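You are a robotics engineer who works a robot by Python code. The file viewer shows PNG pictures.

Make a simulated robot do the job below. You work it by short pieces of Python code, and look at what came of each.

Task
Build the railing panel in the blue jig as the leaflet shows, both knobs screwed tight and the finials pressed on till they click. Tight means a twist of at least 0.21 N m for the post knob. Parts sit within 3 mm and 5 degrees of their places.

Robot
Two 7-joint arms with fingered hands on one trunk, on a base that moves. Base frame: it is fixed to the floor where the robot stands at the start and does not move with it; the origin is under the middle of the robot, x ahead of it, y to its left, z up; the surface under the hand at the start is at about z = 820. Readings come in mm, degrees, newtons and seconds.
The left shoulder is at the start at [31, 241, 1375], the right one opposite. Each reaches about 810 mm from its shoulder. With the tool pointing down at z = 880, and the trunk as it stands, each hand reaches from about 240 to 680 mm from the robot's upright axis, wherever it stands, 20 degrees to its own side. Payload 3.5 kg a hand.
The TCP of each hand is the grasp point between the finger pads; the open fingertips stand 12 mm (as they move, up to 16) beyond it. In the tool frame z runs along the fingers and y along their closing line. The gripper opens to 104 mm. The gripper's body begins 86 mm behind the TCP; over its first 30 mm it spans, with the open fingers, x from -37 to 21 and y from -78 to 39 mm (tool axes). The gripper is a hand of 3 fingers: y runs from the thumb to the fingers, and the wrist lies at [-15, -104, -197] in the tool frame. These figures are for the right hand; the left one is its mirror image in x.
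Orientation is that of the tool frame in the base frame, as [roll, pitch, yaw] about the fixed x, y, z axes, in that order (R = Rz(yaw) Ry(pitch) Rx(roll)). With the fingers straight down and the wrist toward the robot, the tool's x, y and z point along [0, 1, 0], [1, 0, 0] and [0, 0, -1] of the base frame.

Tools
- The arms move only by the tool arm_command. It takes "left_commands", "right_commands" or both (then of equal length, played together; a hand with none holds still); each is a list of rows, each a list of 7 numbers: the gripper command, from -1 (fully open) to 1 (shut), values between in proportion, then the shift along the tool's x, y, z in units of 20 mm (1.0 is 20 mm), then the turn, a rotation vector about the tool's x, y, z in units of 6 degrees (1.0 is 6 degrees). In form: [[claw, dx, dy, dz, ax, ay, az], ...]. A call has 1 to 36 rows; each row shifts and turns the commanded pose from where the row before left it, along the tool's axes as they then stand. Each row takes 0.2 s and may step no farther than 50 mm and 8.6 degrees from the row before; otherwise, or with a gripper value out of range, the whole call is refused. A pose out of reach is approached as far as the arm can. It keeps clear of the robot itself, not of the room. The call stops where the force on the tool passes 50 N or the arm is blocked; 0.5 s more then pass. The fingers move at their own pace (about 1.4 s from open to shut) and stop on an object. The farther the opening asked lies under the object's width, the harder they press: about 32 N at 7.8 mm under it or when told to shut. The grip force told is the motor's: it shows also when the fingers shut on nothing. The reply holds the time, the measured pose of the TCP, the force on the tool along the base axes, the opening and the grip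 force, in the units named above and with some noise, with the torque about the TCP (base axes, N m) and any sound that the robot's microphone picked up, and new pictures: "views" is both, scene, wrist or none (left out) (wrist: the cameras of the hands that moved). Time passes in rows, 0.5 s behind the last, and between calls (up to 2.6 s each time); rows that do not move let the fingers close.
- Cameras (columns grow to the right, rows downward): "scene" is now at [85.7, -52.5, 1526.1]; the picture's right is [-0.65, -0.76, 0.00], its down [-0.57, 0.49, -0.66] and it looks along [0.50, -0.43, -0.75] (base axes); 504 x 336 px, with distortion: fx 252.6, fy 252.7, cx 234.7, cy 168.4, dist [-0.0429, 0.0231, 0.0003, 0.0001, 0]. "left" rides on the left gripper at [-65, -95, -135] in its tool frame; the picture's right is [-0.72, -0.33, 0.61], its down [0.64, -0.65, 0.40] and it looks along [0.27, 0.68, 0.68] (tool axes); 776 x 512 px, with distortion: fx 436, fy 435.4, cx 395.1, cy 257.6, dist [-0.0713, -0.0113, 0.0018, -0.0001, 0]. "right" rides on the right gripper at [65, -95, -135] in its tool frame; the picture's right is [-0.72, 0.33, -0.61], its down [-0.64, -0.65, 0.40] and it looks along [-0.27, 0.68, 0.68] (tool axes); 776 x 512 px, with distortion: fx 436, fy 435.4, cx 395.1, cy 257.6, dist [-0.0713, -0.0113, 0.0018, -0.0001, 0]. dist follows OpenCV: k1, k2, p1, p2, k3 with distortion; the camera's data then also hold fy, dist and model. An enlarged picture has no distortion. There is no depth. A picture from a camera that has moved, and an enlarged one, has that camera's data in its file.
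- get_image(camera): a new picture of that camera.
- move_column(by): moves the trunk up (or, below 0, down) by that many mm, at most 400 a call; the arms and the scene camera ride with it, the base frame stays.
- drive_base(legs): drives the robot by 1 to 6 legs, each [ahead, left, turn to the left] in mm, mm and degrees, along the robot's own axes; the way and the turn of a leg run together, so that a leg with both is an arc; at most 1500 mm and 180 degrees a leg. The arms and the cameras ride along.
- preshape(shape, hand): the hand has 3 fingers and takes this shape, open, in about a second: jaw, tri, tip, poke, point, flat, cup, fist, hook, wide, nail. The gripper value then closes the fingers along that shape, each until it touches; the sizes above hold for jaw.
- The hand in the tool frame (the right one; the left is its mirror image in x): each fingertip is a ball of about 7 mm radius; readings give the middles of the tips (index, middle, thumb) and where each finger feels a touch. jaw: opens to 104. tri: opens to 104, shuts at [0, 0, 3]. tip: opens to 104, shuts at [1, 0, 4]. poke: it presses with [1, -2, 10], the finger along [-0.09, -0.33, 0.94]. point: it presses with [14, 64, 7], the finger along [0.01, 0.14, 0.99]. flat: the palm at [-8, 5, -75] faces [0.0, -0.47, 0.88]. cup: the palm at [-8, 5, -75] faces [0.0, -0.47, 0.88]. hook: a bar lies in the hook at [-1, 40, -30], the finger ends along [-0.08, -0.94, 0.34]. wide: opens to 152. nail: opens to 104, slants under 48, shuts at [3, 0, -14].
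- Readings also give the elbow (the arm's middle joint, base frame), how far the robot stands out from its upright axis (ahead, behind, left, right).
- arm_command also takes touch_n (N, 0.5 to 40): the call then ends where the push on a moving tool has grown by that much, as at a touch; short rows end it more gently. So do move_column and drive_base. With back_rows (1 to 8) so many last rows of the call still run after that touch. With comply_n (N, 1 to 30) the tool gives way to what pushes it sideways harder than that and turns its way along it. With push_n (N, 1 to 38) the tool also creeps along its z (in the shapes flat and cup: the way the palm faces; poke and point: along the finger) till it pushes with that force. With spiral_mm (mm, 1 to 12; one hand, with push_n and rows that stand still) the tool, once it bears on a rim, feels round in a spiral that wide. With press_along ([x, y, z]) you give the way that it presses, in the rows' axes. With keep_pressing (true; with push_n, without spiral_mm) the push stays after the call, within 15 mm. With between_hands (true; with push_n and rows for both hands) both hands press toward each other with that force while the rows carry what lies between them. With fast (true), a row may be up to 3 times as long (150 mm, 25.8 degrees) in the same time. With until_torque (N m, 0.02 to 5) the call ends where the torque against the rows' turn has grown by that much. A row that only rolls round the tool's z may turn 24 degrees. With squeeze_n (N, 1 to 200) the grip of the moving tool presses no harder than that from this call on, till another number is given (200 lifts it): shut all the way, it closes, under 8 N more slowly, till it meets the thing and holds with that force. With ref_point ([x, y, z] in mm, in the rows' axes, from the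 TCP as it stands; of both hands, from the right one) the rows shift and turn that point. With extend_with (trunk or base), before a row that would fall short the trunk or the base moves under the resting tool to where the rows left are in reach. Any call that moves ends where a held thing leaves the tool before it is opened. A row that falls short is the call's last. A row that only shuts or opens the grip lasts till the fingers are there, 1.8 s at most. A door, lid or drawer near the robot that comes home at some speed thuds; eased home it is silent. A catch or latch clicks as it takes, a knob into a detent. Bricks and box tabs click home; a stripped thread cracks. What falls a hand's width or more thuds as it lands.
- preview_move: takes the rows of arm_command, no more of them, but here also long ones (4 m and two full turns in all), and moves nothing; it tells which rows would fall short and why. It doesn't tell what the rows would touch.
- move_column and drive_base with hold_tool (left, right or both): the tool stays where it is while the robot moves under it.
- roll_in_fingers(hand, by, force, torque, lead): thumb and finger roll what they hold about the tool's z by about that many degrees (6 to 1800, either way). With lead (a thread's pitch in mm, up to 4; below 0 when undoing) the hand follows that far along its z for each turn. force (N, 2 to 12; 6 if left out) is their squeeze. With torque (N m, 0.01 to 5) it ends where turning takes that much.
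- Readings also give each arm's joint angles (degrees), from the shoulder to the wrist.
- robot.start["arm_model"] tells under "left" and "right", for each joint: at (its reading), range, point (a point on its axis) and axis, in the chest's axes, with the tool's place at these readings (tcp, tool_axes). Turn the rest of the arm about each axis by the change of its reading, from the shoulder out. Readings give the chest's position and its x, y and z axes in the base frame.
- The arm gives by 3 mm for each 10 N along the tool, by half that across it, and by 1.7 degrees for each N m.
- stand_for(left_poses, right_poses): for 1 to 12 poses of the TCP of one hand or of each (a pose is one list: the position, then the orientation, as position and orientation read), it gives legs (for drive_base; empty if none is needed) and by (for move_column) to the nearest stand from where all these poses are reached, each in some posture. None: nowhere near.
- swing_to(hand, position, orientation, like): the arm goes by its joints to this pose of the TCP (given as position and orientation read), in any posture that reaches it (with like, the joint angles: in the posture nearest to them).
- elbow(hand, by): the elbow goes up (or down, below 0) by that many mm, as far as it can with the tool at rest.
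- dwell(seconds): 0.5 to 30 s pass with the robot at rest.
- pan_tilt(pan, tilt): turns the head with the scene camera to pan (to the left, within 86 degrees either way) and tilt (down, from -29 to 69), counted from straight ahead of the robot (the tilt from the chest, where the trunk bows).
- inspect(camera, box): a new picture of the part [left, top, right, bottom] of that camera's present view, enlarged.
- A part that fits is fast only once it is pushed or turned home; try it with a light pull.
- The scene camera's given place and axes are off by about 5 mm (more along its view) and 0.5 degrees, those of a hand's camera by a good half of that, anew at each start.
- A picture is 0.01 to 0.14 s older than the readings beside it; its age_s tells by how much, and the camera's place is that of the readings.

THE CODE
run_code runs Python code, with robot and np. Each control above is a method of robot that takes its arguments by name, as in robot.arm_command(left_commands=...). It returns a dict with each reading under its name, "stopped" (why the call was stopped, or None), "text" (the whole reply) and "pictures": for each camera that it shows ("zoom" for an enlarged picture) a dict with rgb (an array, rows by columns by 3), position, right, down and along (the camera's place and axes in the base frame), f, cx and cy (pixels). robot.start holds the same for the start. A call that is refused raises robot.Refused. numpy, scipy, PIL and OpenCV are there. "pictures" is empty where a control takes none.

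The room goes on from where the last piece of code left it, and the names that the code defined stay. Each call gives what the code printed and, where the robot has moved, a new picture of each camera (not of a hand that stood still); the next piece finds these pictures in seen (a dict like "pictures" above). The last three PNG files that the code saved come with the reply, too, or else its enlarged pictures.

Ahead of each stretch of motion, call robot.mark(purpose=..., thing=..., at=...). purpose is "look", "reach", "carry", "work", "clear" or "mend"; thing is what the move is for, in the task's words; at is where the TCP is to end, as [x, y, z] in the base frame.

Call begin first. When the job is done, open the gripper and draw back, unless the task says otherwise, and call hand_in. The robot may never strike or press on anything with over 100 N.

Request:
begin()

```text
The code runs in /workdir/runs/start0.
time_s: 0.0
left_position: [520.8, -51.4, 1284.2]
left_orientation: [-179.9, 0.1, 90.1]
left_force: [-0.7, -0.1, 0.4]
left_torque: [0.05, 0.0, 0.01]
left_width: 103.9
left_gripper_force: 0.2
left_shape: jaw
left_fingertips: [[-6.2, 57.1, 3.6], [11.1, 59.1, 3.2], [0.1, -59.0, 1.5]]
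left_joint angles: [102.8, 2.4, -83.7, 78.3, -116.5, 89.4, -105.4]
left_elbow: [325.5, 223.3, 1434.8]
right_position: [314.8, -364.9, 1110.2]
right_orientation: [-180.0, 0.0, 90.1]
right_force: [-0.3, 0.7, -0.2]
right_torque: [0.01, -0.01, -0.01]
right_width: 103.9
right_gripper_force: 0.1
right_shape: jaw
right_fingertips: [[5.3, 58.4, 3.3], [-11.1, 58.6, 4.2], [0.5, -58.3, 2.3]]
right_joint angles: [1.2, 117.3, -34.4, 143.8, 24.8, -34.4, 92.0]
right_elbow: [55.4, -516.6, 1497.7]
trunk travel left (down, up): [-470.0, 284.0]
robot x, y, heading: [0.7, -2.3, -0.4]
stands out: [597.0, 240.0, 298.0, 592.0]
chest position: [12.7, 1.0, 1374.7]
chest axes: [[0.9995, 0.0, -0.0319], [0.0, 1.0, 0.0], [0.0319, 0.0, 0.9995]]
head pan, tilt: [-40.8, 48.9]
at 0 s; pictures: scene, right, left
```

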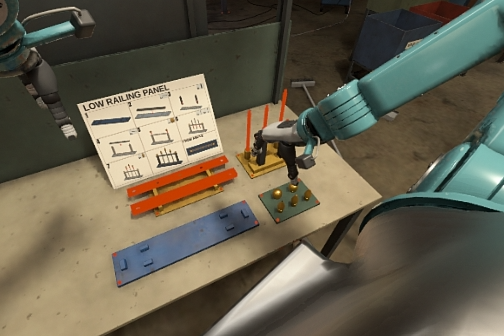

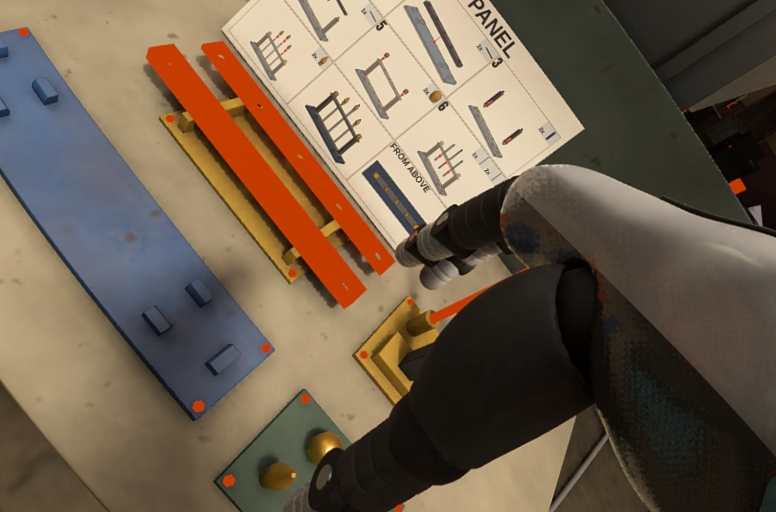

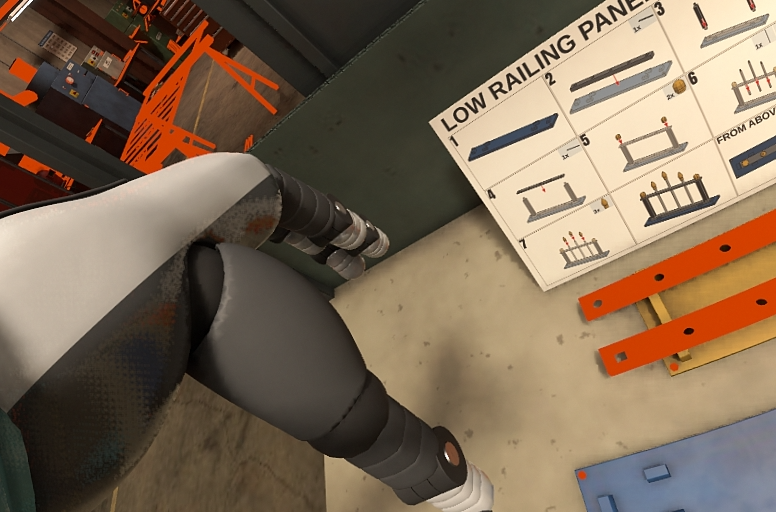

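```python
from PIL import Image
import cv2
def save(p,name):
    Image.fromarray(p['rgb']).save(name)
def zoom(cam,box,name=None):
    r=robot.inspect(camera=cam,box=box)
    p=r['pictures']['zoom']
    if name: save(p,name)
    return p
z=zoom('left',[420,0,776,300],'a.png')
print(z['rgb'].shape, {k:v for k,v in z.items() if k!='rgb'})
z=zoom('right',[220,0,590,270],'b.png')
z=zoom('scene',[70,65,230,195],'c.png')
print(robot.start.keys())
print(robot.start['arm_model'])
```

```text
(513, 776, 3) {'position': array([ 425.3, -119.2, 1419.6]), 'right': array([-0.3255, -0.7192, -0.6138]), 'down': array([-0.6539,  0.6401, -0.4033]), 'along': array([ 0.6829,  0.2701, -0.6787]), 'f': 650.0, 'cx': 83.0, 'cy': 445.8, 'age_s': 0.038}
dict_keys(['stopped', 'text', 'time_s', 'left_position', 'left_orientation', 'left_force', 'left_torque', 'left_width', 'left_gripper_force', 'left_shape', 'left_fingertips', 'left_joint angles', 'left_elbow', 'right_position', 'right_orientation', 'right_force', 'right_torque', 'right_width', 'right_gripper_force', 'right_shape', 'right_fingertips', 'right_joint angles', 'right_elbow', 'trunk travel left (down, up)', 'robot x, y, heading', 'stands out', 'chest position', 'chest axes', 'head pan, tilt', 'pictures', 'arm_model'])
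{'left': {'at': [102.76, 2.36, -83.7, 78.28, -116.5, 89.43, -105.38], 'range': [[-66.0, 170.0], [-23.0, 147.0], [-147.0, 147.0], [2.0, 144.0], [-164.0, 164.0], [-115.0, 115.0], [-172.0, 172.0]], 'point': [[20.0, 173.5, 0.0], [20.0, 240.5, 0.0], [108.2, 244.2, 20.0], [314.3, 224.4, 69.9], [360.7, 145.5, 89.6], [401.1, -37.0, 119.5], [435.6, -37.0, 76.7]], 'axis': [[0.0, -1.0, 0.0], [-0.2209, 0.0, 0.9753], [-0.9745, -0.0412, -0.2207], [0.224, -0.1096, -0.9684], [-0.2134, 0.964, -0.1584], [0.751, 0.2656, 0.6045], [-0.6269, -0.0005, 0.7791]], 'slides': [False, False, False, False, False, False, False], 'tcp': [511.7, -52.0, -74.3], 'tool_axes': [[-0.0006, 1.0, 0.0002], [0.9995, 0.0005, 0.0318], [0.0318, 0.0002, -0.9995]]}, 'right': {'at': [1.19, 117.27, -34.37, 143.81, 24.76, -34.36, 92.04], 'range': [[-66.0, 170.0], [-23.0, 147.0], [-147.0, 147.0], [2.0, 144.0], [-164.0, 164.0], [-115.0, 115.0], [-172.0, 172.0]], 'point': [[20.0, -173.5, 0.0], [20.0, -240.5, 0.0], [19.1, -320.9, 41.4], [41.1, -516.0, 124.2], [105.0, -486.8, 62.4], [199.9, -379.9, -61.8], [234.3, -379.9, -104.7]], 'axis': [[0.0, -1.0, 0.0], [-0.9998, 0.0, -0.0208], [-0.0095, -0.8889, 0.4581], [0.5491, 0.3782, 0.7453], [0.5011, 0.5647, -0.6558], [0.7788, 0.0362, 0.6263], [0.6267, 0.0008, -0.7793]], 'slides': [False, False, False, False, False, False, False], 'tcp': [310.4, -364.7, -255.7], 'tool_axes': [[-0.001, 1.0, 0.0002], [0.9995, 0.001, 0.0315], [0.0315, 0.0002, -0.9995]]}}
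at 0 s; pictures: a.png, b.png, c.png
```

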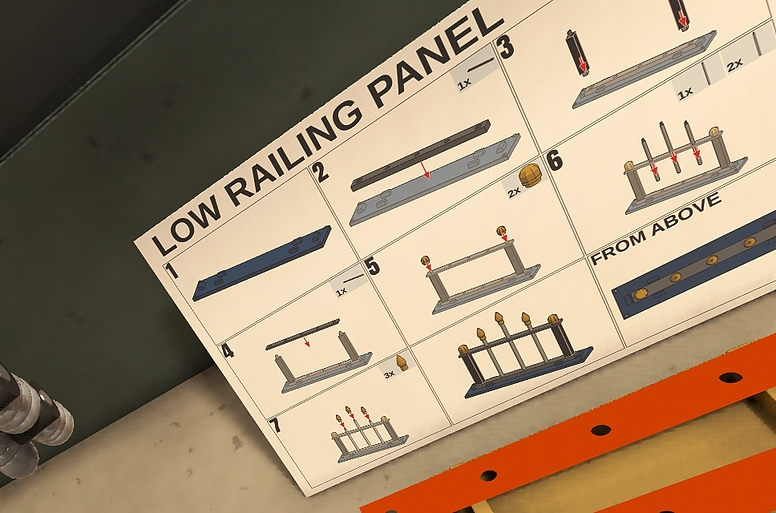

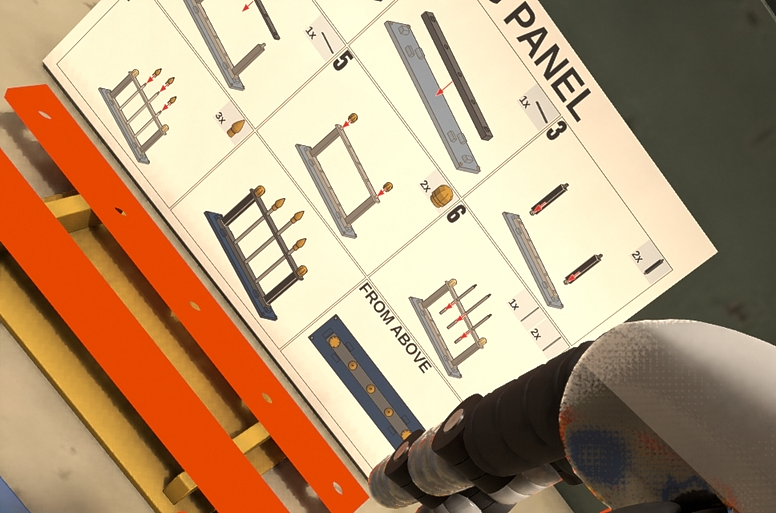

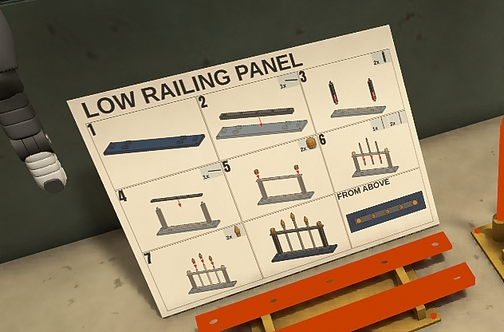

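```python
z=zoom('left',[545,20,695,120],'a.png')
z=zoom('left',[660,0,776,130],'b.png')
z=zoom('left',[610,110,776,240],'c.png')
```

```text
at 0 s; pictures: a.png, b.png, c.png
```

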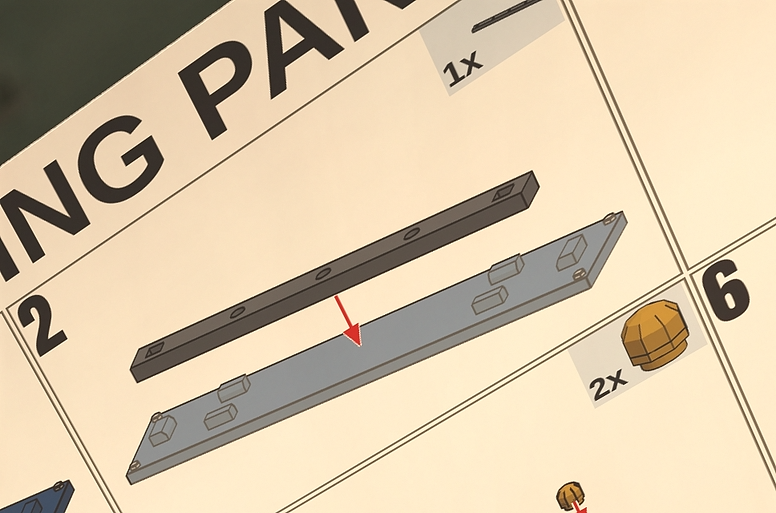

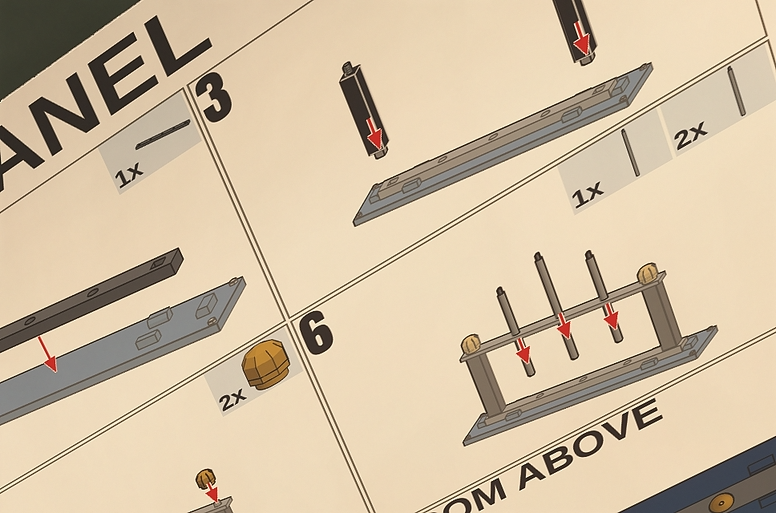

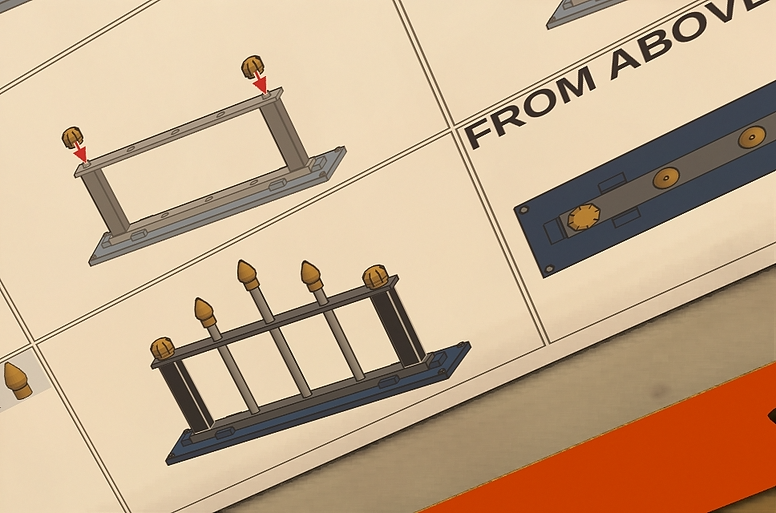

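```python
z=zoom('right',[400,0,530,90],'a.png')
z=zoom('right',[440,80,570,170],'b.png')
z=zoom('right',[360,130,510,230],'c.png')
```

```text
at 0 s; pictures: a.png, b.png, c.png
```

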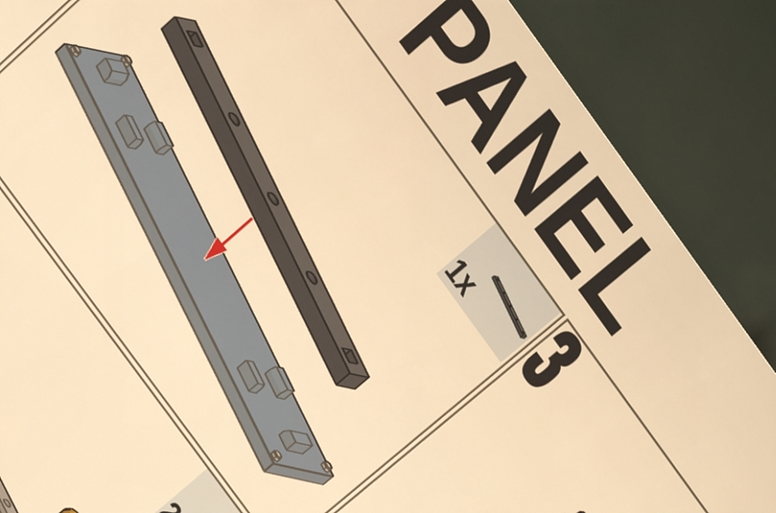

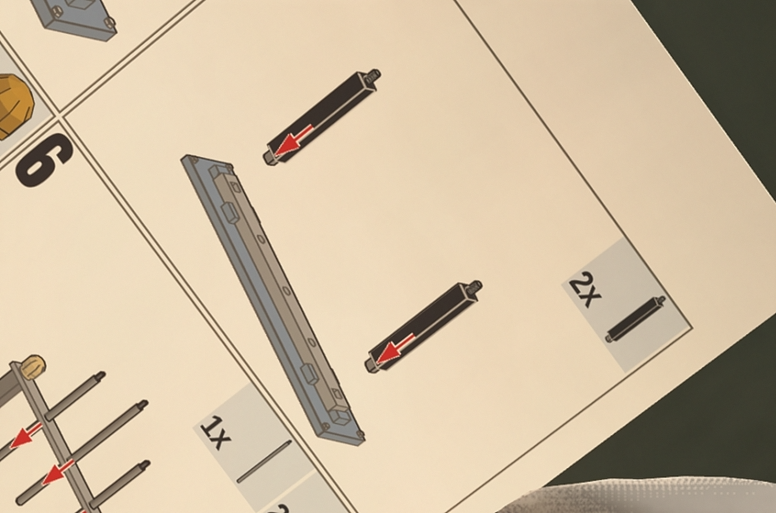

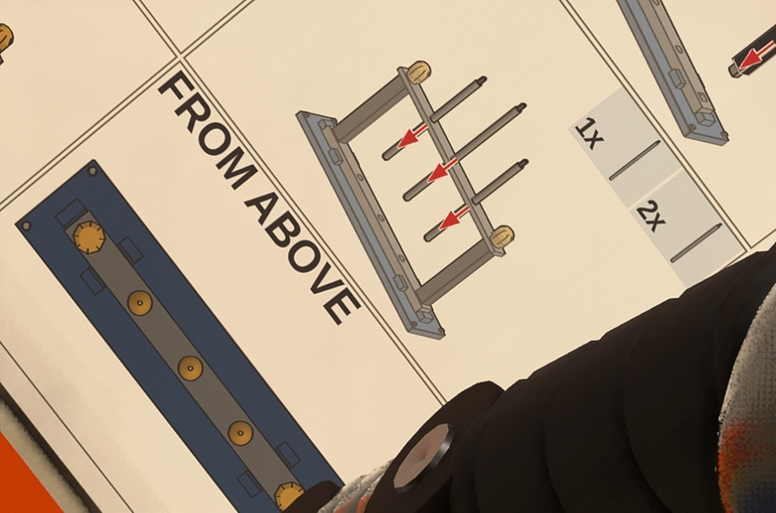

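```python
z=zoom('scene',[220,80,340,180],'a.png')
z=zoom('scene',[245,165,335,230],'b.png')
z=zoom('scene',[100,150,270,295],'c.png')
```

```text
at 0 s; pictures: a.png, b.png, c.png
```

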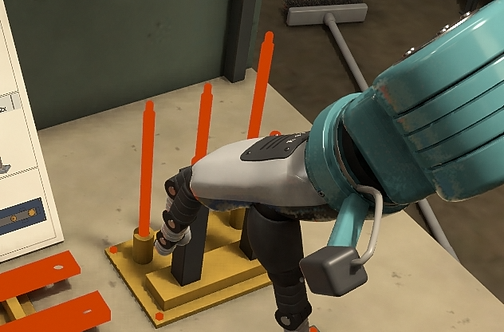

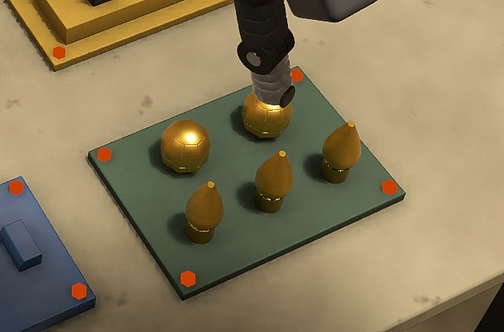

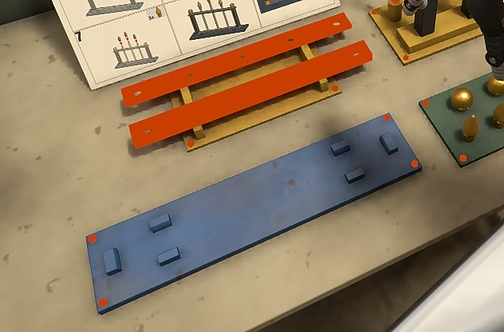

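```python
def ray(p,u,v):
    d=p['along']+p['right']*(u-p['cx'])/p['f']+p['down']*(v-p['cy'])/p.get('fy',p['f'])
    if 'dist' in p and p['dist'] is not None:
        K=np.array([[p['f'],0,p['cx']],[0,p.get('fy',p['f']),p['cy']],[0,0,1.]])
        xy=cv2.undistortPoints(np.array([[[u,v]]],float),K,np.array(p['dist'],float))[0,0]
        d=p['along']+p['right']*xy[0]+p['down']*xy[1]
    return np.array(p['position'],float), d/np.linalg.norm(d)
def onz(p,u,v,z):
    o,d=ray(p,u,v); return o+d*(z-o[2])/d[2]
def tri(*obs):
    A=np.zeros((3,3));b=np.zeros(3);R=[]
    for p,u,v in obs:
        o,d=ray(p,u,v);M=np.eye(3)-np.outer(d,d);A+=M;b+=M@o;R.append((o,M))
    x=np.linalg.solve(A,b)
    return x,[round(float(np.linalg.norm(M@(x-o))),1) for o,M in R]
def proj(p,X):
    X=np.atleast_2d(np.array(X,float))-p['position']
    c=np.stack([X@p['right'],X@p['down'],X@p['along']],1)
    if 'dist' in p and p['dist'] is not None:
        K=np.array([[p['f'],0,p['cx']],[0,p.get('fy',p['f']),p['cy']],[0,0,1.]])
        return cv2.projectPoints(c,np.zeros(3),np.zeros(3),K,np.array(p['dist'],float))[0][:,0]
    return np.stack([p['cx']+p['f']*c[:,0]/c[:,2],p['cy']+p['f']*c[:,1]/c[:,2]],1)
np.set_printoptions(precision=1,suppress=True,linewidth=150)
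S0=robot.start['pictures']
for k in S0: print(k,{a:b for a,b in S0[k].items() if a!='rgb'})
zl1=zoom('left',[560,200,776,400],'a.png')
zr1=zoom('right',[130,20,410,320],'b.png')
zs1=zoom('scene',[120,145,245,228],'c.png')
```

```text
scene {'position': array([  85.7,  -52.5, 1526.1]), 'right': array([-0.7, -0.8,  0. ]), 'down': array([-0.6,  0.5, -0.7]), 'along': array([ 0.5, -0.4, -0.8]), 'f': 252.6, 'cx': 234.7, 'cy': 168.4, 'fy': 252.7, 'dist': array([-0.,  0.,  0.,  0.,  0.]), 'model': 'radial', 'age_s': 0.035}
right {'position': array([ 219.5, -298.1, 1245.7]), 'right': array([ 0.3, -0.7,  0.6]), 'down': array([-0.7, -0.6, -0.4]), 'along': array([ 0.7, -0.3, -0.7]), 'f': 436.0, 'cx': 395.1, 'cy': 257.6, 'fy': 435.4, 'dist': array([-0.1, -0. ,  0. , -0. ,  0. ]), 'model': 'radial', 'age_s': 0.028}
left {'position': array([ 425.3, -119.2, 1419.6]), 'right': array([-0.3, -0.7, -0.6]), 'down': array([-0.7,  0.6, -0.4]), 'along': array([ 0.7,  0.3, -0.7]), 'f': 436.0, 'cx': 395.1, 'cy': 257.6, 'fy': 435.4, 'dist': array([-0.1, -0. ,  0. , -0. ,  0. ]), 'model': 'radial', 'age_s': 0.038}
at 0 s; pictures: a.png, b.png, c.png
```

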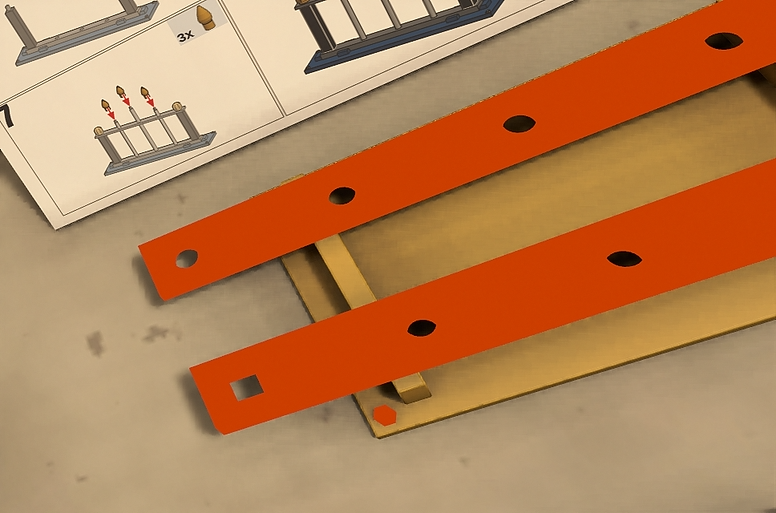

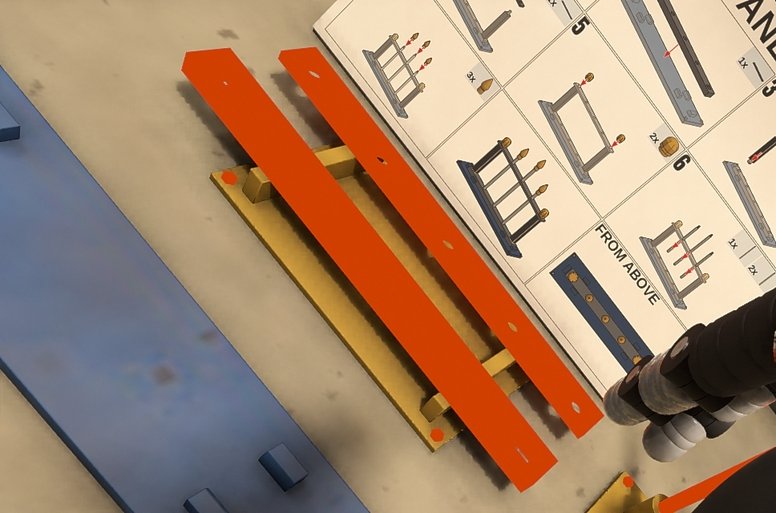

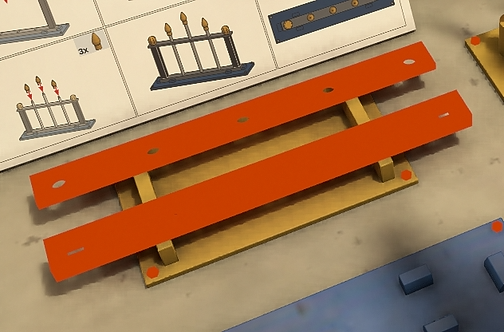

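```python
from scipy import ndimage as ndi
def omask(rgb):
    r,g,b=[rgb[...,i].astype(float) for i in range(3)]
    return (r>140)&(g<0.47*r)&(b<0.3*r)
def zat(cam,u,v,w=None):
    W,H=(504,336) if cam=='scene' else (776,512)
    w=w or W/6; h=w*H/W
    l=min(max(u-w/2,0),W-w); t=min(max(v-h/2,0),H-h)
    return zoom(cam,[int(l),int(t),int(l+w),int(t+h)])
def blob(cam,full,u,v):
    z=zat(cam,u,v)
    o,d=ray(full,u,v); uv=proj(z,o+d*500)[0]
    lab,n=ndi.label(omask(z['rgb']))
    cs=ndi.center_of_mass(np.ones_like(lab),lab,range(1,n+1))
    sz=ndi.sum(np.ones_like(lab),lab,range(1,n+1))
    best=min([i for i in range(n) if sz[i]>15],key=lambda i:np.hypot(cs[i][1]-uv[0],cs[i][0]-uv[1]))
    return (z,cs[best][1],cs[best][0])
M={
'jigFL':{'scene':(114,254),'left':(582,475),'right':(24,32)},
'jigNL':{'scene':(119,283)},
'jigFR':{'scene':(243,202),'right':(266,348)},
'jigNR':{'scene':(256,222),'right':(198,406)},
'stNL':{'scene':(157,213),'left':(674,367),'right':(170,118)},
'stNR':{'scene':(221,190),'right':(292,273)},
'rackNL':{'scene':(252,175),'right':(364,354)},
'rackFL':{'scene':(240,155),'right':(410,302)},
'trayFL':{'scene':(261,197),'right':(305,398)},
'trayNL':{'scene':(277,220),'right':(229,481)},
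'trayFR':{'scene':(299,180),'right':(399,508)},
'trayNR':{'scene':(316,203)},
}
OB={}
for k,d in M.items():
    OB[k]={c:blob(c,S0[c],*uv) for c,uv in d.items()}
    if len(d)>1: print(k,*tri(*OB[k].values()), [onz(*o,830) for o in OB[k].values()])
    else: print(k,[onz(*o,830) for o in OB[k].values()])
```

```text
jigFL [525.6  23.7 828.7] [2.5, 2.2, 1.7] [array([522.9,  21.6, 830. ]), array([527.5,  23.9, 830. ]), array([524.3,  24.6, 830. ])]
jigNL [array([442.3,  43.4, 830. ])]
jigFR [ 420.9 -381.5  821. ] [0.7, 0.7] [array([ 415.9, -377.1,  830. ]), array([ 417.4, -379.7,  830. ])]
jigNR [ 337.3 -358.6  823.2] [0.4, 0.4] [array([ 335.3, -355.6,  830. ]), array([ 335. , -357.8,  830. ])]
stNL [ 572.2 -139.9  821.6] [2.5, 1.7, 1.7] [array([ 563.5, -139.6,  830. ]), array([ 571.8, -140. ,  830. ]), array([ 566.2, -141.3,  830. ])]
stNR [ 514.1 -358.2  820.3] [1.6, 1.6] [array([ 506.4, -353.2,  830. ]), array([ 509.3, -357.4,  830. ])]
rackNL [ 491.6 -487.7  813.2] [1.9, 1.9] [array([ 480. , -476.2,  830. ]), array([ 483.1, -481.4,  830. ])]
rackFL [ 591.9 -508.8  829.1] [3.1, 3.1] [array([ 588.3, -505. ,  830. ]), array([ 594.3, -511.1,  830. ])]
trayFL [ 407.3 -450.7  808.2] [0.5, 0.5] [array([ 396.9, -438.6,  830. ]), array([ 398.5, -443.2,  830. ])]
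trayNL [ 300.8 -419.5  816.8] [1.1, 1.1] [array([ 297.8, -412.2,  830. ]), array([ 297.4, -416.2,  830. ])]
trayFR [ 379.8 -636.4  768.3] [2.2, 2.2] [array([ 357.1, -587.1,  830. ]), array([ 358. , -594.4,  830. ])]
trayNR [array([ 258. , -560.2,  830. ])]
at 0 s; pictures: 038_zoom.png, 039_zoom.png, 040_zoom.png
```

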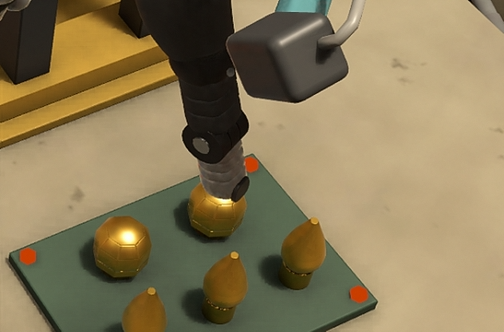

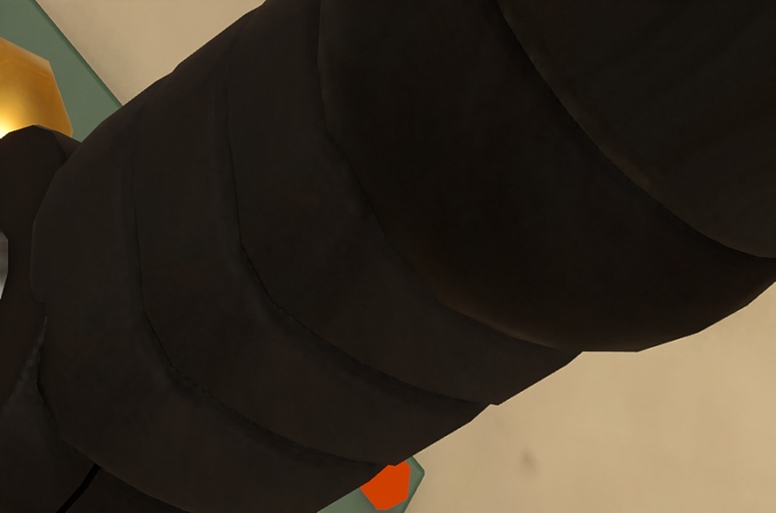

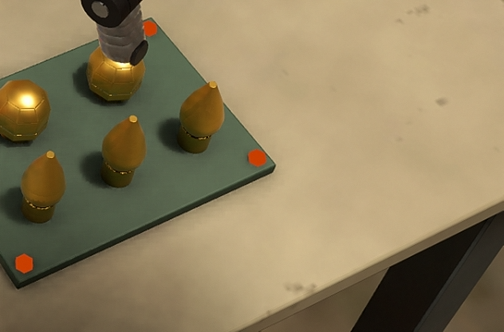

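```python
zj1=zoom('right',[130,265,290,425],'a.png')
zj2=zoom('left',[565,440,700,512],'b.png')
zj3=zoom('scene',[102,232,186,292],'c.png')
```

```text
at 0 s; pictures: a.png, b.png, c.png
```

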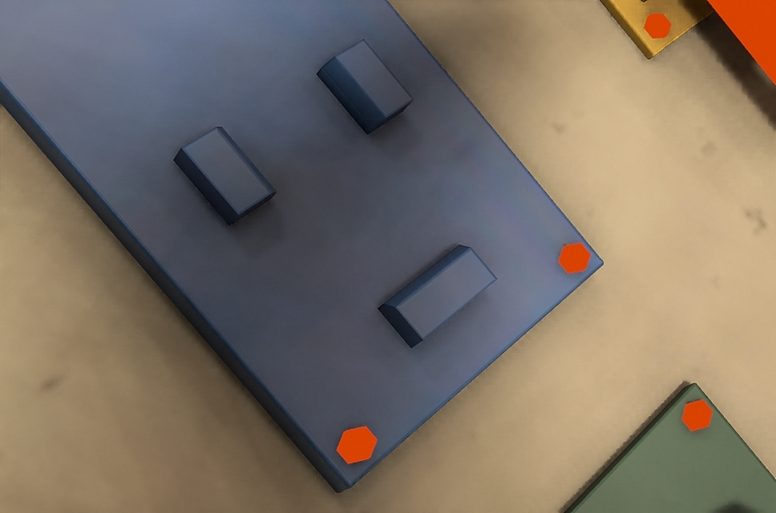

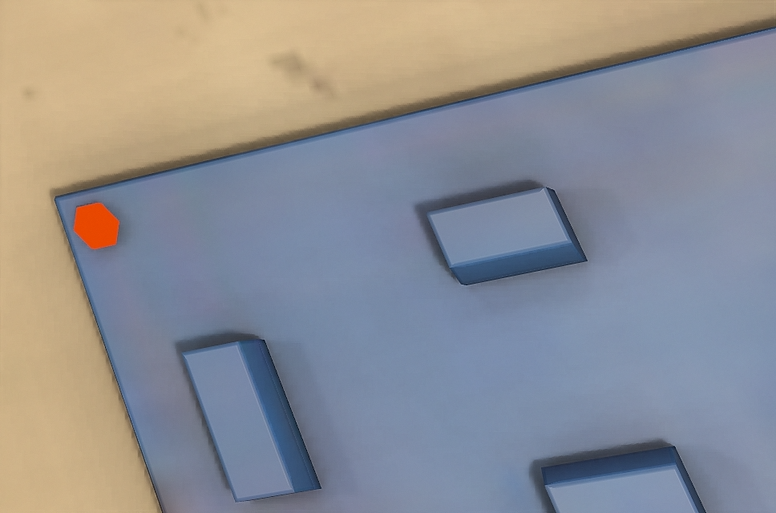

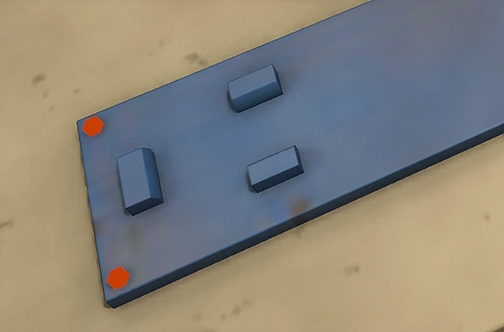

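```python
from scipy.optimize import least_squares
from scipy.spatial.transform import Rotation as Rot
CAL={c:np.zeros(6) for c in ('scene','left','right')}
def cor(p,cam,cal=None):
    c=(cal or CAL)[cam]
    A=np.stack([p['right'],p['down'],p['along']],1).astype(float)
    U_,_,Vt=np.linalg.svd(A);A=U_@Vt
    q=dict(p); q['position']=np.array(p['position'],float)+A@c[:3]
    B=A@Rot.from_rotvec(np.radians(c[3:])).as_matrix()
    q['right'],q['down'],q['along']=B.T
    return q
OBS=[] # name, cam, pic, u, v, sigma(px)
for k,d in OB.items():
    for c,o in d.items():
        if k=='trayFR' and c=='right': continue
        OBS.append((k,c,o[0],o[1],o[2],1.0))
# leaflet corners / rail holes
print(np.array2string(np.array([S0['scene'][k] for k in ('right','down','along')]),precision=5))
for c,uv in [('left',(545,290)),('right',(223,31)),('scene',(113,190))]:
    z=zat(c,*uv); save(z,c+'_z.png'); globals()['zz_'+c]=z
```

```text
[[-0.6537 -0.7568  0.    ]
 [-0.5699  0.4922 -0.658 ]
 [ 0.4979 -0.4301 -0.753 ]]
at 0 s; pictures: left_z.png, right_z.png, scene_z.png
```

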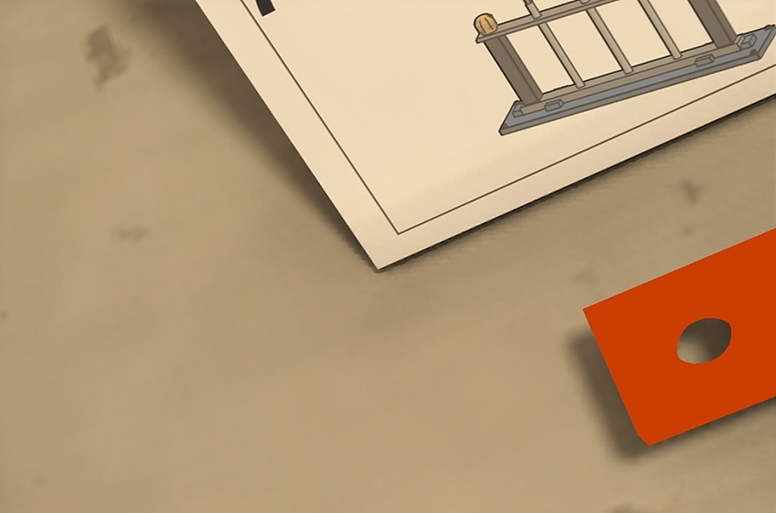

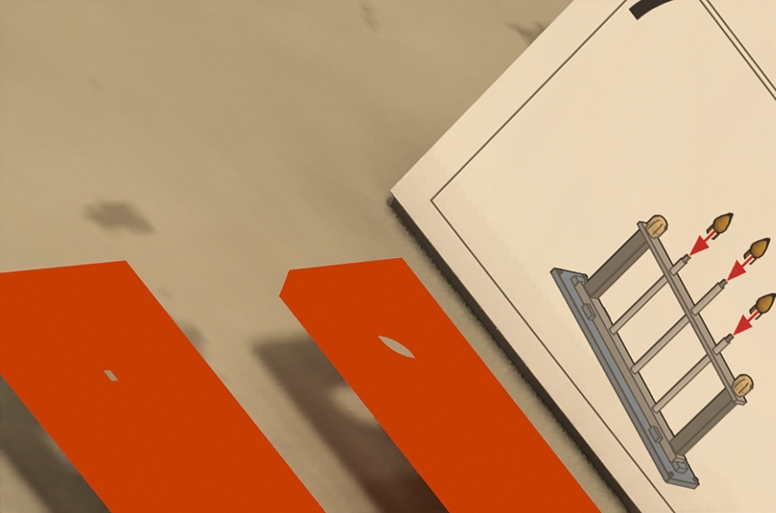

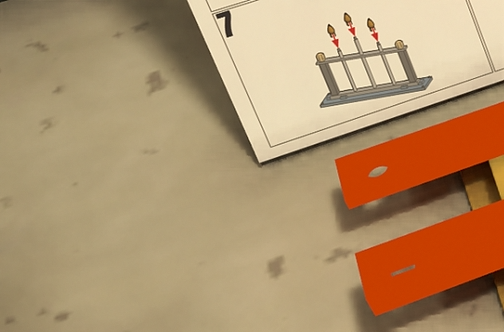

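```python
from scipy.spatial import ConvexHull
from skimage import measure
```

```text
Traceback (most recent call last):
  File "code9", line 3, in <module>
    from skimage import measure
ModuleNotFoundError: No module named 'skimage'
at 0 s; pictures: none, as the robot has not moved
```

```python
def contour(p,step=4,holes=False):
    m=omask(p['rgb']).astype(np.uint8)
    m2=cv2.resize(m.astype(np.float32),None,fx=1,fy=1)
    cs,h=cv2.findContours(m,cv2.RETR_CCOMP,cv2.CHAIN_APPROX_NONE)
    out=[];H,W=m.shape
    g=cv2.GaussianBlur(m2,(0,0),1.2); gy,gx=np.gradient(g)
    for c,hh in zip(cs,h[0]):
        if (hh[3]>=0)!=holes or len(c)<12: continue
        c=c[::step,0]
        c=c[(c[:,0]>2)&(c[:,0]<W-3)&(c[:,1]>2)&(c[:,1]<H-3)]
        if len(c)==0: continue
        n=np.stack([gx[c[:,1],c[:,0]],gy[c[:,1],c[:,0]]],1); nn=np.linalg.norm(n,axis=1,keepdims=True)+1e-9
        out.append(c-n/nn*((g[c[:,1],c[:,0]]-0.5)[:,None]/nn))
    return out
def frame(yaw):
    a=np.radians(yaw); return np.array([-np.sin(a),np.cos(a),0]),np.array([np.cos(a),np.sin(a),0]) # u,n
EZ=np.array([0,0,1.])
def boxc(q):
    x,y,zt,yaw,L,W,T=q; u,n=frame(yaw)
    return np.array([[x,y,zt]+u*a*L/2+n*b*W/2-EZ*c*T for a in(-1,1) for b in(-1,1) for c in(0,1)])
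def hulld(P2,pts):
    h=ConvexHull(P2); return (pts@h.equations[:,:2].T+h.equations[:,2]).max(1)
RV=[('left',zoom('left',[570,270,700,385])),('left',zl1),('right',zoom('right',[135,25,265,110])),('right',zoom('right',[300,235,420,315])),('right',zr1),
    ('scene',zoom('scene',[118,172,202,228])),('scene',zoom('scene',[165,145,249,201]))]
RB=[566,-255,862,-14.5,360,28,18]; RT=[620,-268,852,-14.5,360,28,6]
def rail_pts():
    D=[]
    for cam,p in RV:
        for c in contour(p):
            if len(c)<40: continue
            D.append((cam,p,c))
    return D
D=rail_pts()
import matplotlib
print([(c,len(x),x.mean(0)) for c,p,x in D])
for nm,(a,b) in {'B_L':((246,387),None),'T_L':((187,259),None)}.items(): print(nm,onz(zl1,*a,850))
print(tri((zz_left,704,341),(zz_right,397,346),(zz_scene,378,172)))
print(tri((zl1,246,387),(zz_right,110,376),(zz_scene,403,270)))
print(tri((zr1,575,406),(zs1,409,62)),tri((zr1,522,455),(zs1,446,115)))
```

```text
Traceback (most recent call last):
  File "code10", line 35, in <module>
    import matplotlib
ModuleNotFoundError: No module named 'matplotlib'
at 0 s; pictures: 049_zoom.png, 050_zoom.png, 051_zoom.png
```

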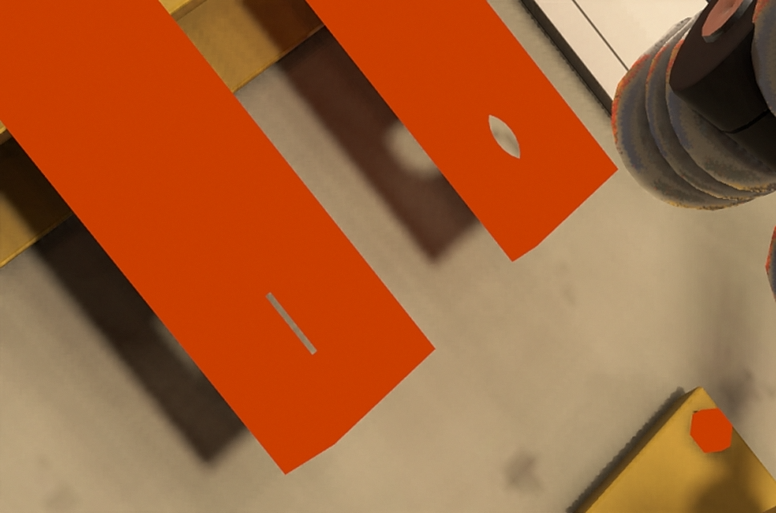

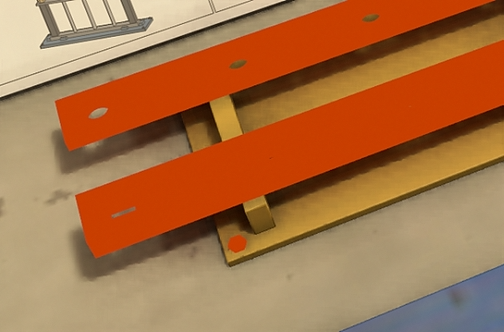

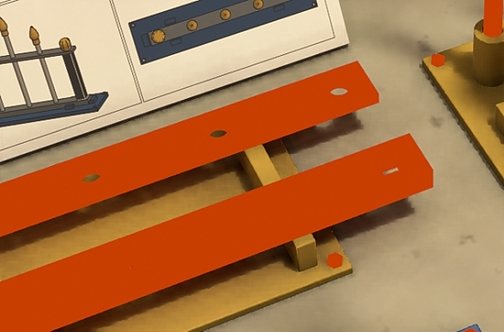

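```python
print([(c,len(x),x.mean(0)) for c,p,x in D])
print(tri((zz_left,704,341),(zz_right,397,346),(zz_scene,378,172)))
print(tri((zl1,246,387),(zz_right,110,376),(zz_scene,403,270)))
print(tri((zr1,575,406),(zs1,409,62)),tri((zr1,522,455),(zs1,446,115)))
```

```text
[('left', 296, array([478.9, 317.5])), ('left', 235, array([357. , 103.6])), ('left', 300, array([473.5, 308.6])), ('left', 311, array([436. , 158.5])), ('right', 225, array([276.7, 289.9])), ('right', 203, array([567.1, 277.5])), ('right', 133, array([485.3, 134.1])), ('right', 212, array([243.6, 267.9])), ('right', 48, array([711.7, 481.4])), ('right', 234, array([367.8, 262.6])), ('right', 205, array([439.8, 235.6])), ('scene', 223, array([278.8, 154. ])), ('scene', 187, array([233. ,  70.3])), ('scene', 209, array([237.2, 226.5])), ('scene', 193, array([194.7, 142.4]))]
(array([ 681.1, -119.4,  849.2]), [2.5, 2.1, 4.0])
(array([607.9, -99.5, 852.6]), [2.3, 1.9, 3.0])
(array([ 590.5, -426. ,  857.2]), [2.8, 2.8]) (array([ 518.6, -409. ,  859. ]), [2.2, 2.2])
at 0 s; pictures: none, as the robot has not moved
```

```python
class Fit:
    def __init__(s): s.v={};s.terms=[];s.pri={}
    def var(s,k,x,prior=None):
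        s.v[k]=np.array(x,float).ravel()
        if prior is not None: s.pri[k]=(np.array(x,float).ravel(),np.array(prior,float))
    def solve(s,free=None,loss='soft_l1',verbose=True):
        ks=free or list(s.v); idx=np.cumsum([0]+[len(s.v[k]) for k in ks])
        def un(x):
            V=dict(s.v); V.update({k:x[idx[i]:idx[i+1]] for i,k in enumerate(ks)}); return V
        def f(x):
            V=un(x); r=[np.ravel(t(V)) for n,t in s.terms]
            r+=[(V[k]-m)/sd for k,(m,sd) in s.pri.items() if k in ks]
            return np.concatenate(r)
        R=least_squares(f,np.concatenate([s.v[k] for k in ks]),loss=loss,x_scale='jac',max_nfev=60)
        s.v=un(R.x); C=np.linalg.pinv(R.jac.T@R.jac); sd=np.sqrt(np.diag(C))
        s.sd={k:sd[idx[i]:idx[i+1]] for i,k in enumerate(ks)}
        if verbose:
            for k in ks: print(k,np.round(s.v[k],2).tolist(),'+-',np.round(s.sd[k],2).tolist())
        return R
def rect(q,a,b):
    x,y,z,yaw,A,B=q;u,n=frame(yaw);return np.array([x,y,z])+a*A*u+b*B*n
F=Fit()
F.var('scene',np.zeros(6),[4,4,7,.4,.4,.4]);F.var('left',np.zeros(6),[2,2,3.5,.25,.25,.25]);F.var('right',np.zeros(6),[2,2,3.5,.25,.25,.25])
F.var('jig',[431,-168,828,-14.5,209,42]);F.var('tray',[330,-505,825,-14.5,78,54]);F.var('rack',[520,-570,825,-14.5,85,55],[100,100,100,100,20,100]);F.var('stand',[590,-260,825,-14.5,112,50],[100,100,100,100,100,1])
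F.var('B',[563,-254,862,-14.5,360,28,16]);F.var('T',[635,-272,855,-14.5,360,28,6])
def mk(name):
    pl={'ji':'jig','tr':'tray','ra':'rack','st':'stand'}[name[:2]]
    return lambda V: rect(V[pl],1 if name[-1]=='L' else -1,1 if name[-2]=='F' else -1)
def addpt(F,fn,cam,p,u,v,sig=0.3,name=''):
    # sig in mm at the point
    def t(V):
        q=cor(p,cam,V);X=fn(V);d=(X-q['position'])@q['along']
        return (proj(q,X)[0]-[u,v])*d/p['f']/sig
    F.terms.append((name+'_'+cam,t))
for k,c,p,u,v,s in OBS: addpt(F,mk(k),c,p,u,v,0.3,k)
F.var('leaf',[720,-110,822])
for c,p,uv in [('left',zz_left,(399,233)),('right',zz_right,(431,201)),('scene',zz_scene,(271,146))]: addpt(F,lambda V:V['leaf'],c,p,*uv,0.3,'leaf')
def addbox(F,key,cam,p,c,sig=0.3):
    c=c[::max(1,len(c)//40)]
    def t(V):
        q=cor(p,cam,V);X=boxc(V[key]);d=(X.mean(0)-q['position'])@q['along']
        return hulld(proj(q,X),c)*d/p['f']/sig/2
    F.terms.append((key+'_'+cam,t))
for cam,p,c in D:
    if len(c)<100 or (len(c)==133 and False): continue
    e=[np.abs(hulld(proj(p,boxc(F.v[k])),c)).mean() for k in 'BT']
    addbox(F,'BT'[int(np.argmin(e))],cam,p,c)
F.solve()
for n,t in F.terms: print(n,np.round(np.sqrt(np.mean(t(F.v)**2)),2),end='; ')
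```

```text
scene [2.71, 0.04, -5.91, 0.3, -0.19, 0.19] +- [2.36, 2.18, 4.2, 0.17, 0.17, 0.16]
left [0.29, 0.92, 0.23, -0.09, 0.16, 0.04] +- [1.94, 1.93, 2.63, 0.21, 0.24, 0.17]
right [0.64, -0.88, 2.24, 0.03, -0.14, 0.31] +- [1.69, 2.14, 2.79, 0.17, 0.17, 0.14]
jig [429.78, -166.58, 835.66, -15.1, 206.78, 41.93] +- [3.21, 2.1, 6.43, 0.19, 2.4, 0.5]
tray [328.75, -501.4, 832.4, -15.14, 77.07, 51.77] +- [2.88, 3.86, 6.61, 0.21, 0.92, 0.62]
rack [514.81, -574.73, 833.28, -15.1, 84.76, 56.71] +- [6.94, 19.35, 7.22, 0.25, 19.62, 0.74]
stand [588.39, -261.15, 829.83, -15.09, 111.8, 50.0] +- [4.28, 2.18, 6.62, 0.21, 1.32, 1.0]
B [563.35, -254.35, 868.05, -15.09, 359.37, 31.9, 15.93] +- [4.32, 2.15, 6.16, 0.2, 4.17, 0.41, 0.39]
T [636.29, -274.03, 860.24, -15.09, 359.22, 31.97, 7.73] +- [5.14, 2.33, 6.45, 0.2, 4.26, 0.49, 0.35]
leaf [755.71, -82.69, 834.73] +- [6.7, 2.98, 6.98]
jigFL_scene 0.23; jigFL_left 0.16; jigFL_right 0.08; jigNL_scene 0.07; jigFR_scene 0.08; jigFR_right 0.09; jigNR_scene 0.1; jigNR_right 0.02; stNL_scene 0.17; stNL_left 0.12; stNL_right 0.19; stNR_scene 0.12; stNR_right 0.12; rackNL_scene 0.19; rackNL_right 0.19; rackFL_scene 0.03; rackFL_right 0.03; trayFL_scene 0.17; trayFL_right 0.23; trayNL_scene 0.16; trayNL_right 0.21; trayFR_scene 0.57; trayNR_scene 0.61; leaf_left 0.34; leaf_right 0.13; leaf_scene 0.27; B_left 0.11; T_left 0.07; B_left 0.11; T_left 0.14; B_right 0.08; T_right 0.13; T_right 0.15; B_right 0.06; B_right 0.27; T_right 0.33; B_scene 0.15; T_scene 0.13; B_scene 0.11; T_scene 0.14;
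at 0 s; pictures: none, as the robot has not moved
```

```python
F.pri['B']=(np.array([563,-254,862,-15,360,32,16.]),np.array([100,100,100,10,.1,.05,.05]))
F.pri['T']=(np.array([635,-272,855,-15,360,32,8.]),np.array([100,100,100,10,.1,.05,.05]))
F.solve()
for c in CAL: CAL[c]=F.v[c]
U,N=frame(F.v['jig'][3]); J=np.array([*F.v['jig'][:2],0])
def bn(X): X=np.array(X); return np.array([(X-J)@U,(X-J)@N,X[2]])
def W(u,n,z): return J+U*u+N*n+EZ*z
zk=zoom('scene',[220,80,340,180],'a.png'); q=cor(zk,'scene')
def onn(q,u,v,n):
    o,d=ray(q,u,v); t=(n-(o-J)@N)/(d@N); return o+d*t
print('cup1 base',bn(onz(q,145,255,830)))
n1=bn(onz(q,145,255,830))[1]
for nm,uv in {'cup top':(143,233),'b1':(149,101),'b2':(208,84),'b3':(269,32)}.items(): print(nm,bn(onn(q,*uv,n1)))
print('post1 base front',bn(onz(q,186,284,845)))
zt=zoom('scene',[245,165,335,230]); q=cor(zt,'scene')
for nm,uv in {'k1':(186,160),'k2':(266,127),'f1':(201,234),'f2':(269,204),'f3':(336,174)}.items(): print(nm,bn(onz(q,*uv,832)))
for k in ('B','T','tray','rack'): print(k,bn(F.v[k][:3]))
```

```text
scene [3.03, 0.66, -6.06, 0.38, -0.22, 0.22] +- [2.34, 2.08, 2.65, 0.15, 0.16, 0.15]
left [0.05, 0.69, 0.09, -0.02, 0.11, -0.01] +- [1.71, 1.78, 2.6, 0.19, 0.19, 0.17]
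right [0.58, -0.69, 2.76, 0.07, -0.07, 0.31] +- [1.66, 1.73, 2.71, 0.16, 0.14, 0.14]
jig [430.92, -166.85, 834.6, -15.09, 207.17, 42.04] +- [2.48, 1.92, 2.22, 0.19, 0.25, 0.13]
tray [329.67, -502.25, 831.42, -15.15, 77.2, 51.9] +- [2.75, 2.1, 2.72, 0.21, 0.35, 0.22]
rack [516.27, -575.72, 832.3, -15.13, 84.74, 56.92] +- [6.0, 19.06, 3.01, 0.25, 19.62, 0.31]
stand [589.78, -261.59, 828.91, -15.09, 112.01, 50.0] +- [2.72, 2.06, 2.26, 0.21, 0.18, 1.0]
B [564.8, -254.79, 867.2, -15.09, 360.01, 31.99, 15.99] +- [2.47, 2.02, 2.23, 0.19, 0.1, 0.05, 0.05]
T [638.02, -274.56, 859.44, -15.09, 360.0, 31.98, 7.98] +- [2.51, 2.13, 2.34, 0.2, 0.1, 0.05, 0.05]
leaf [757.74, -82.78, 833.86] +- [2.67, 2.34, 2.5]
cup1 base [-318.4  223.2  830. ]
cup top [-314.3  223.2  867.8]
b1 [-314.4  223.2 1047.7]
b2 [-381.2  223.2 1047. ]
b3 [-446.6  223.2 1087.6]
post1 base front [-331.2  150.7  845. ]
k1 [-319.3   13.3  832. ]
k2 [-382.4   12.7  832. ]
f1 [-297.4  -39.4  832. ]
f2 [-348.9  -39.5  832. ]
f3 [-401.8  -39.3  832. ]
B [-50.  152.2 867.2]
T [-50.1 228.  859.4]
tray [-350.2  -10.4  831.4]
rack [-372.5  188.9  832.3]
at 0 s; pictures: a.png
```

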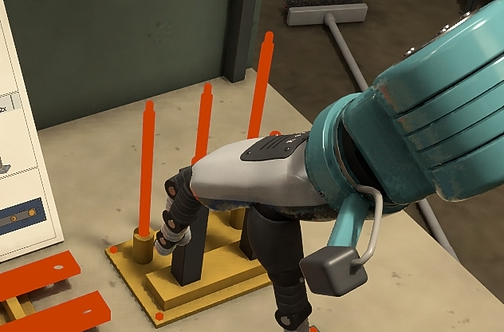

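```python
Y0=90+F.v['jig'][3]
def P(u,n,z,yaw=Y0): return [*map(float,W(u,n,z)),180.,0.,float(yaw)]
poses=[P(-50,152,858),P(-50,228,855),P(0,0,842),P(160,0,960),P(160,0,1030),P(-160,0,1000),P(-447,223,1060),P(-447,223,1130),P(-402,-39,860),P(0,0,1240),P(80,0,1200),P(-340,160,970)]
r=robot.stand_for(right_poses=poses); print(r['text'])
for p in poses: print(np.array(p), robot.stand_for(right_poses=[p])['text'])
```

```text
legs: [[75.0, -75.0, 0.0]]
by: 0.0
[ 564.7 -254.7  858.   180.     0.    74.9] legs: []
by: -100.0
[ 638.  -274.5  855.   180.     0.    74.9] legs: [[75.0, 0.0, 0.0]]
by: -100.0
[ 430.9 -166.8  842.   180.     0.    74.9] legs: []
by: 0.0
[472.6 -12.4 960.  180.    0.   74.9] legs: []
by: 0.0
[ 472.6  -12.4 1030.   180.     0.    74.9] legs: []
by: 0.0
[ 389.3 -321.3 1000.   180.     0.    74.9] legs: []
by: 0.0
[ 529.8 -656.5 1060.   180.     0.    74.9] legs: [[75.0, -75.0, 0.0]]
by: -100.0
[ 529.8 -656.5 1130.   180.     0.    74.9] legs: [[75.0, -75.0, 0.0]]
by: 0.0
[ 288.6 -544.8  860.   180.     0.    74.9] legs: []
by: 0.0
[ 430.9 -166.8 1240.   180.     0.    74.9] legs: []
by: 0.0
[ 451.8  -89.6 1200.   180.     0.    74.9] legs: []
by: 0.0
[ 496.9 -536.8  970.   180.     0.    74.9] legs: []
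by: -100.0
at 0 s; pictures: scene
```

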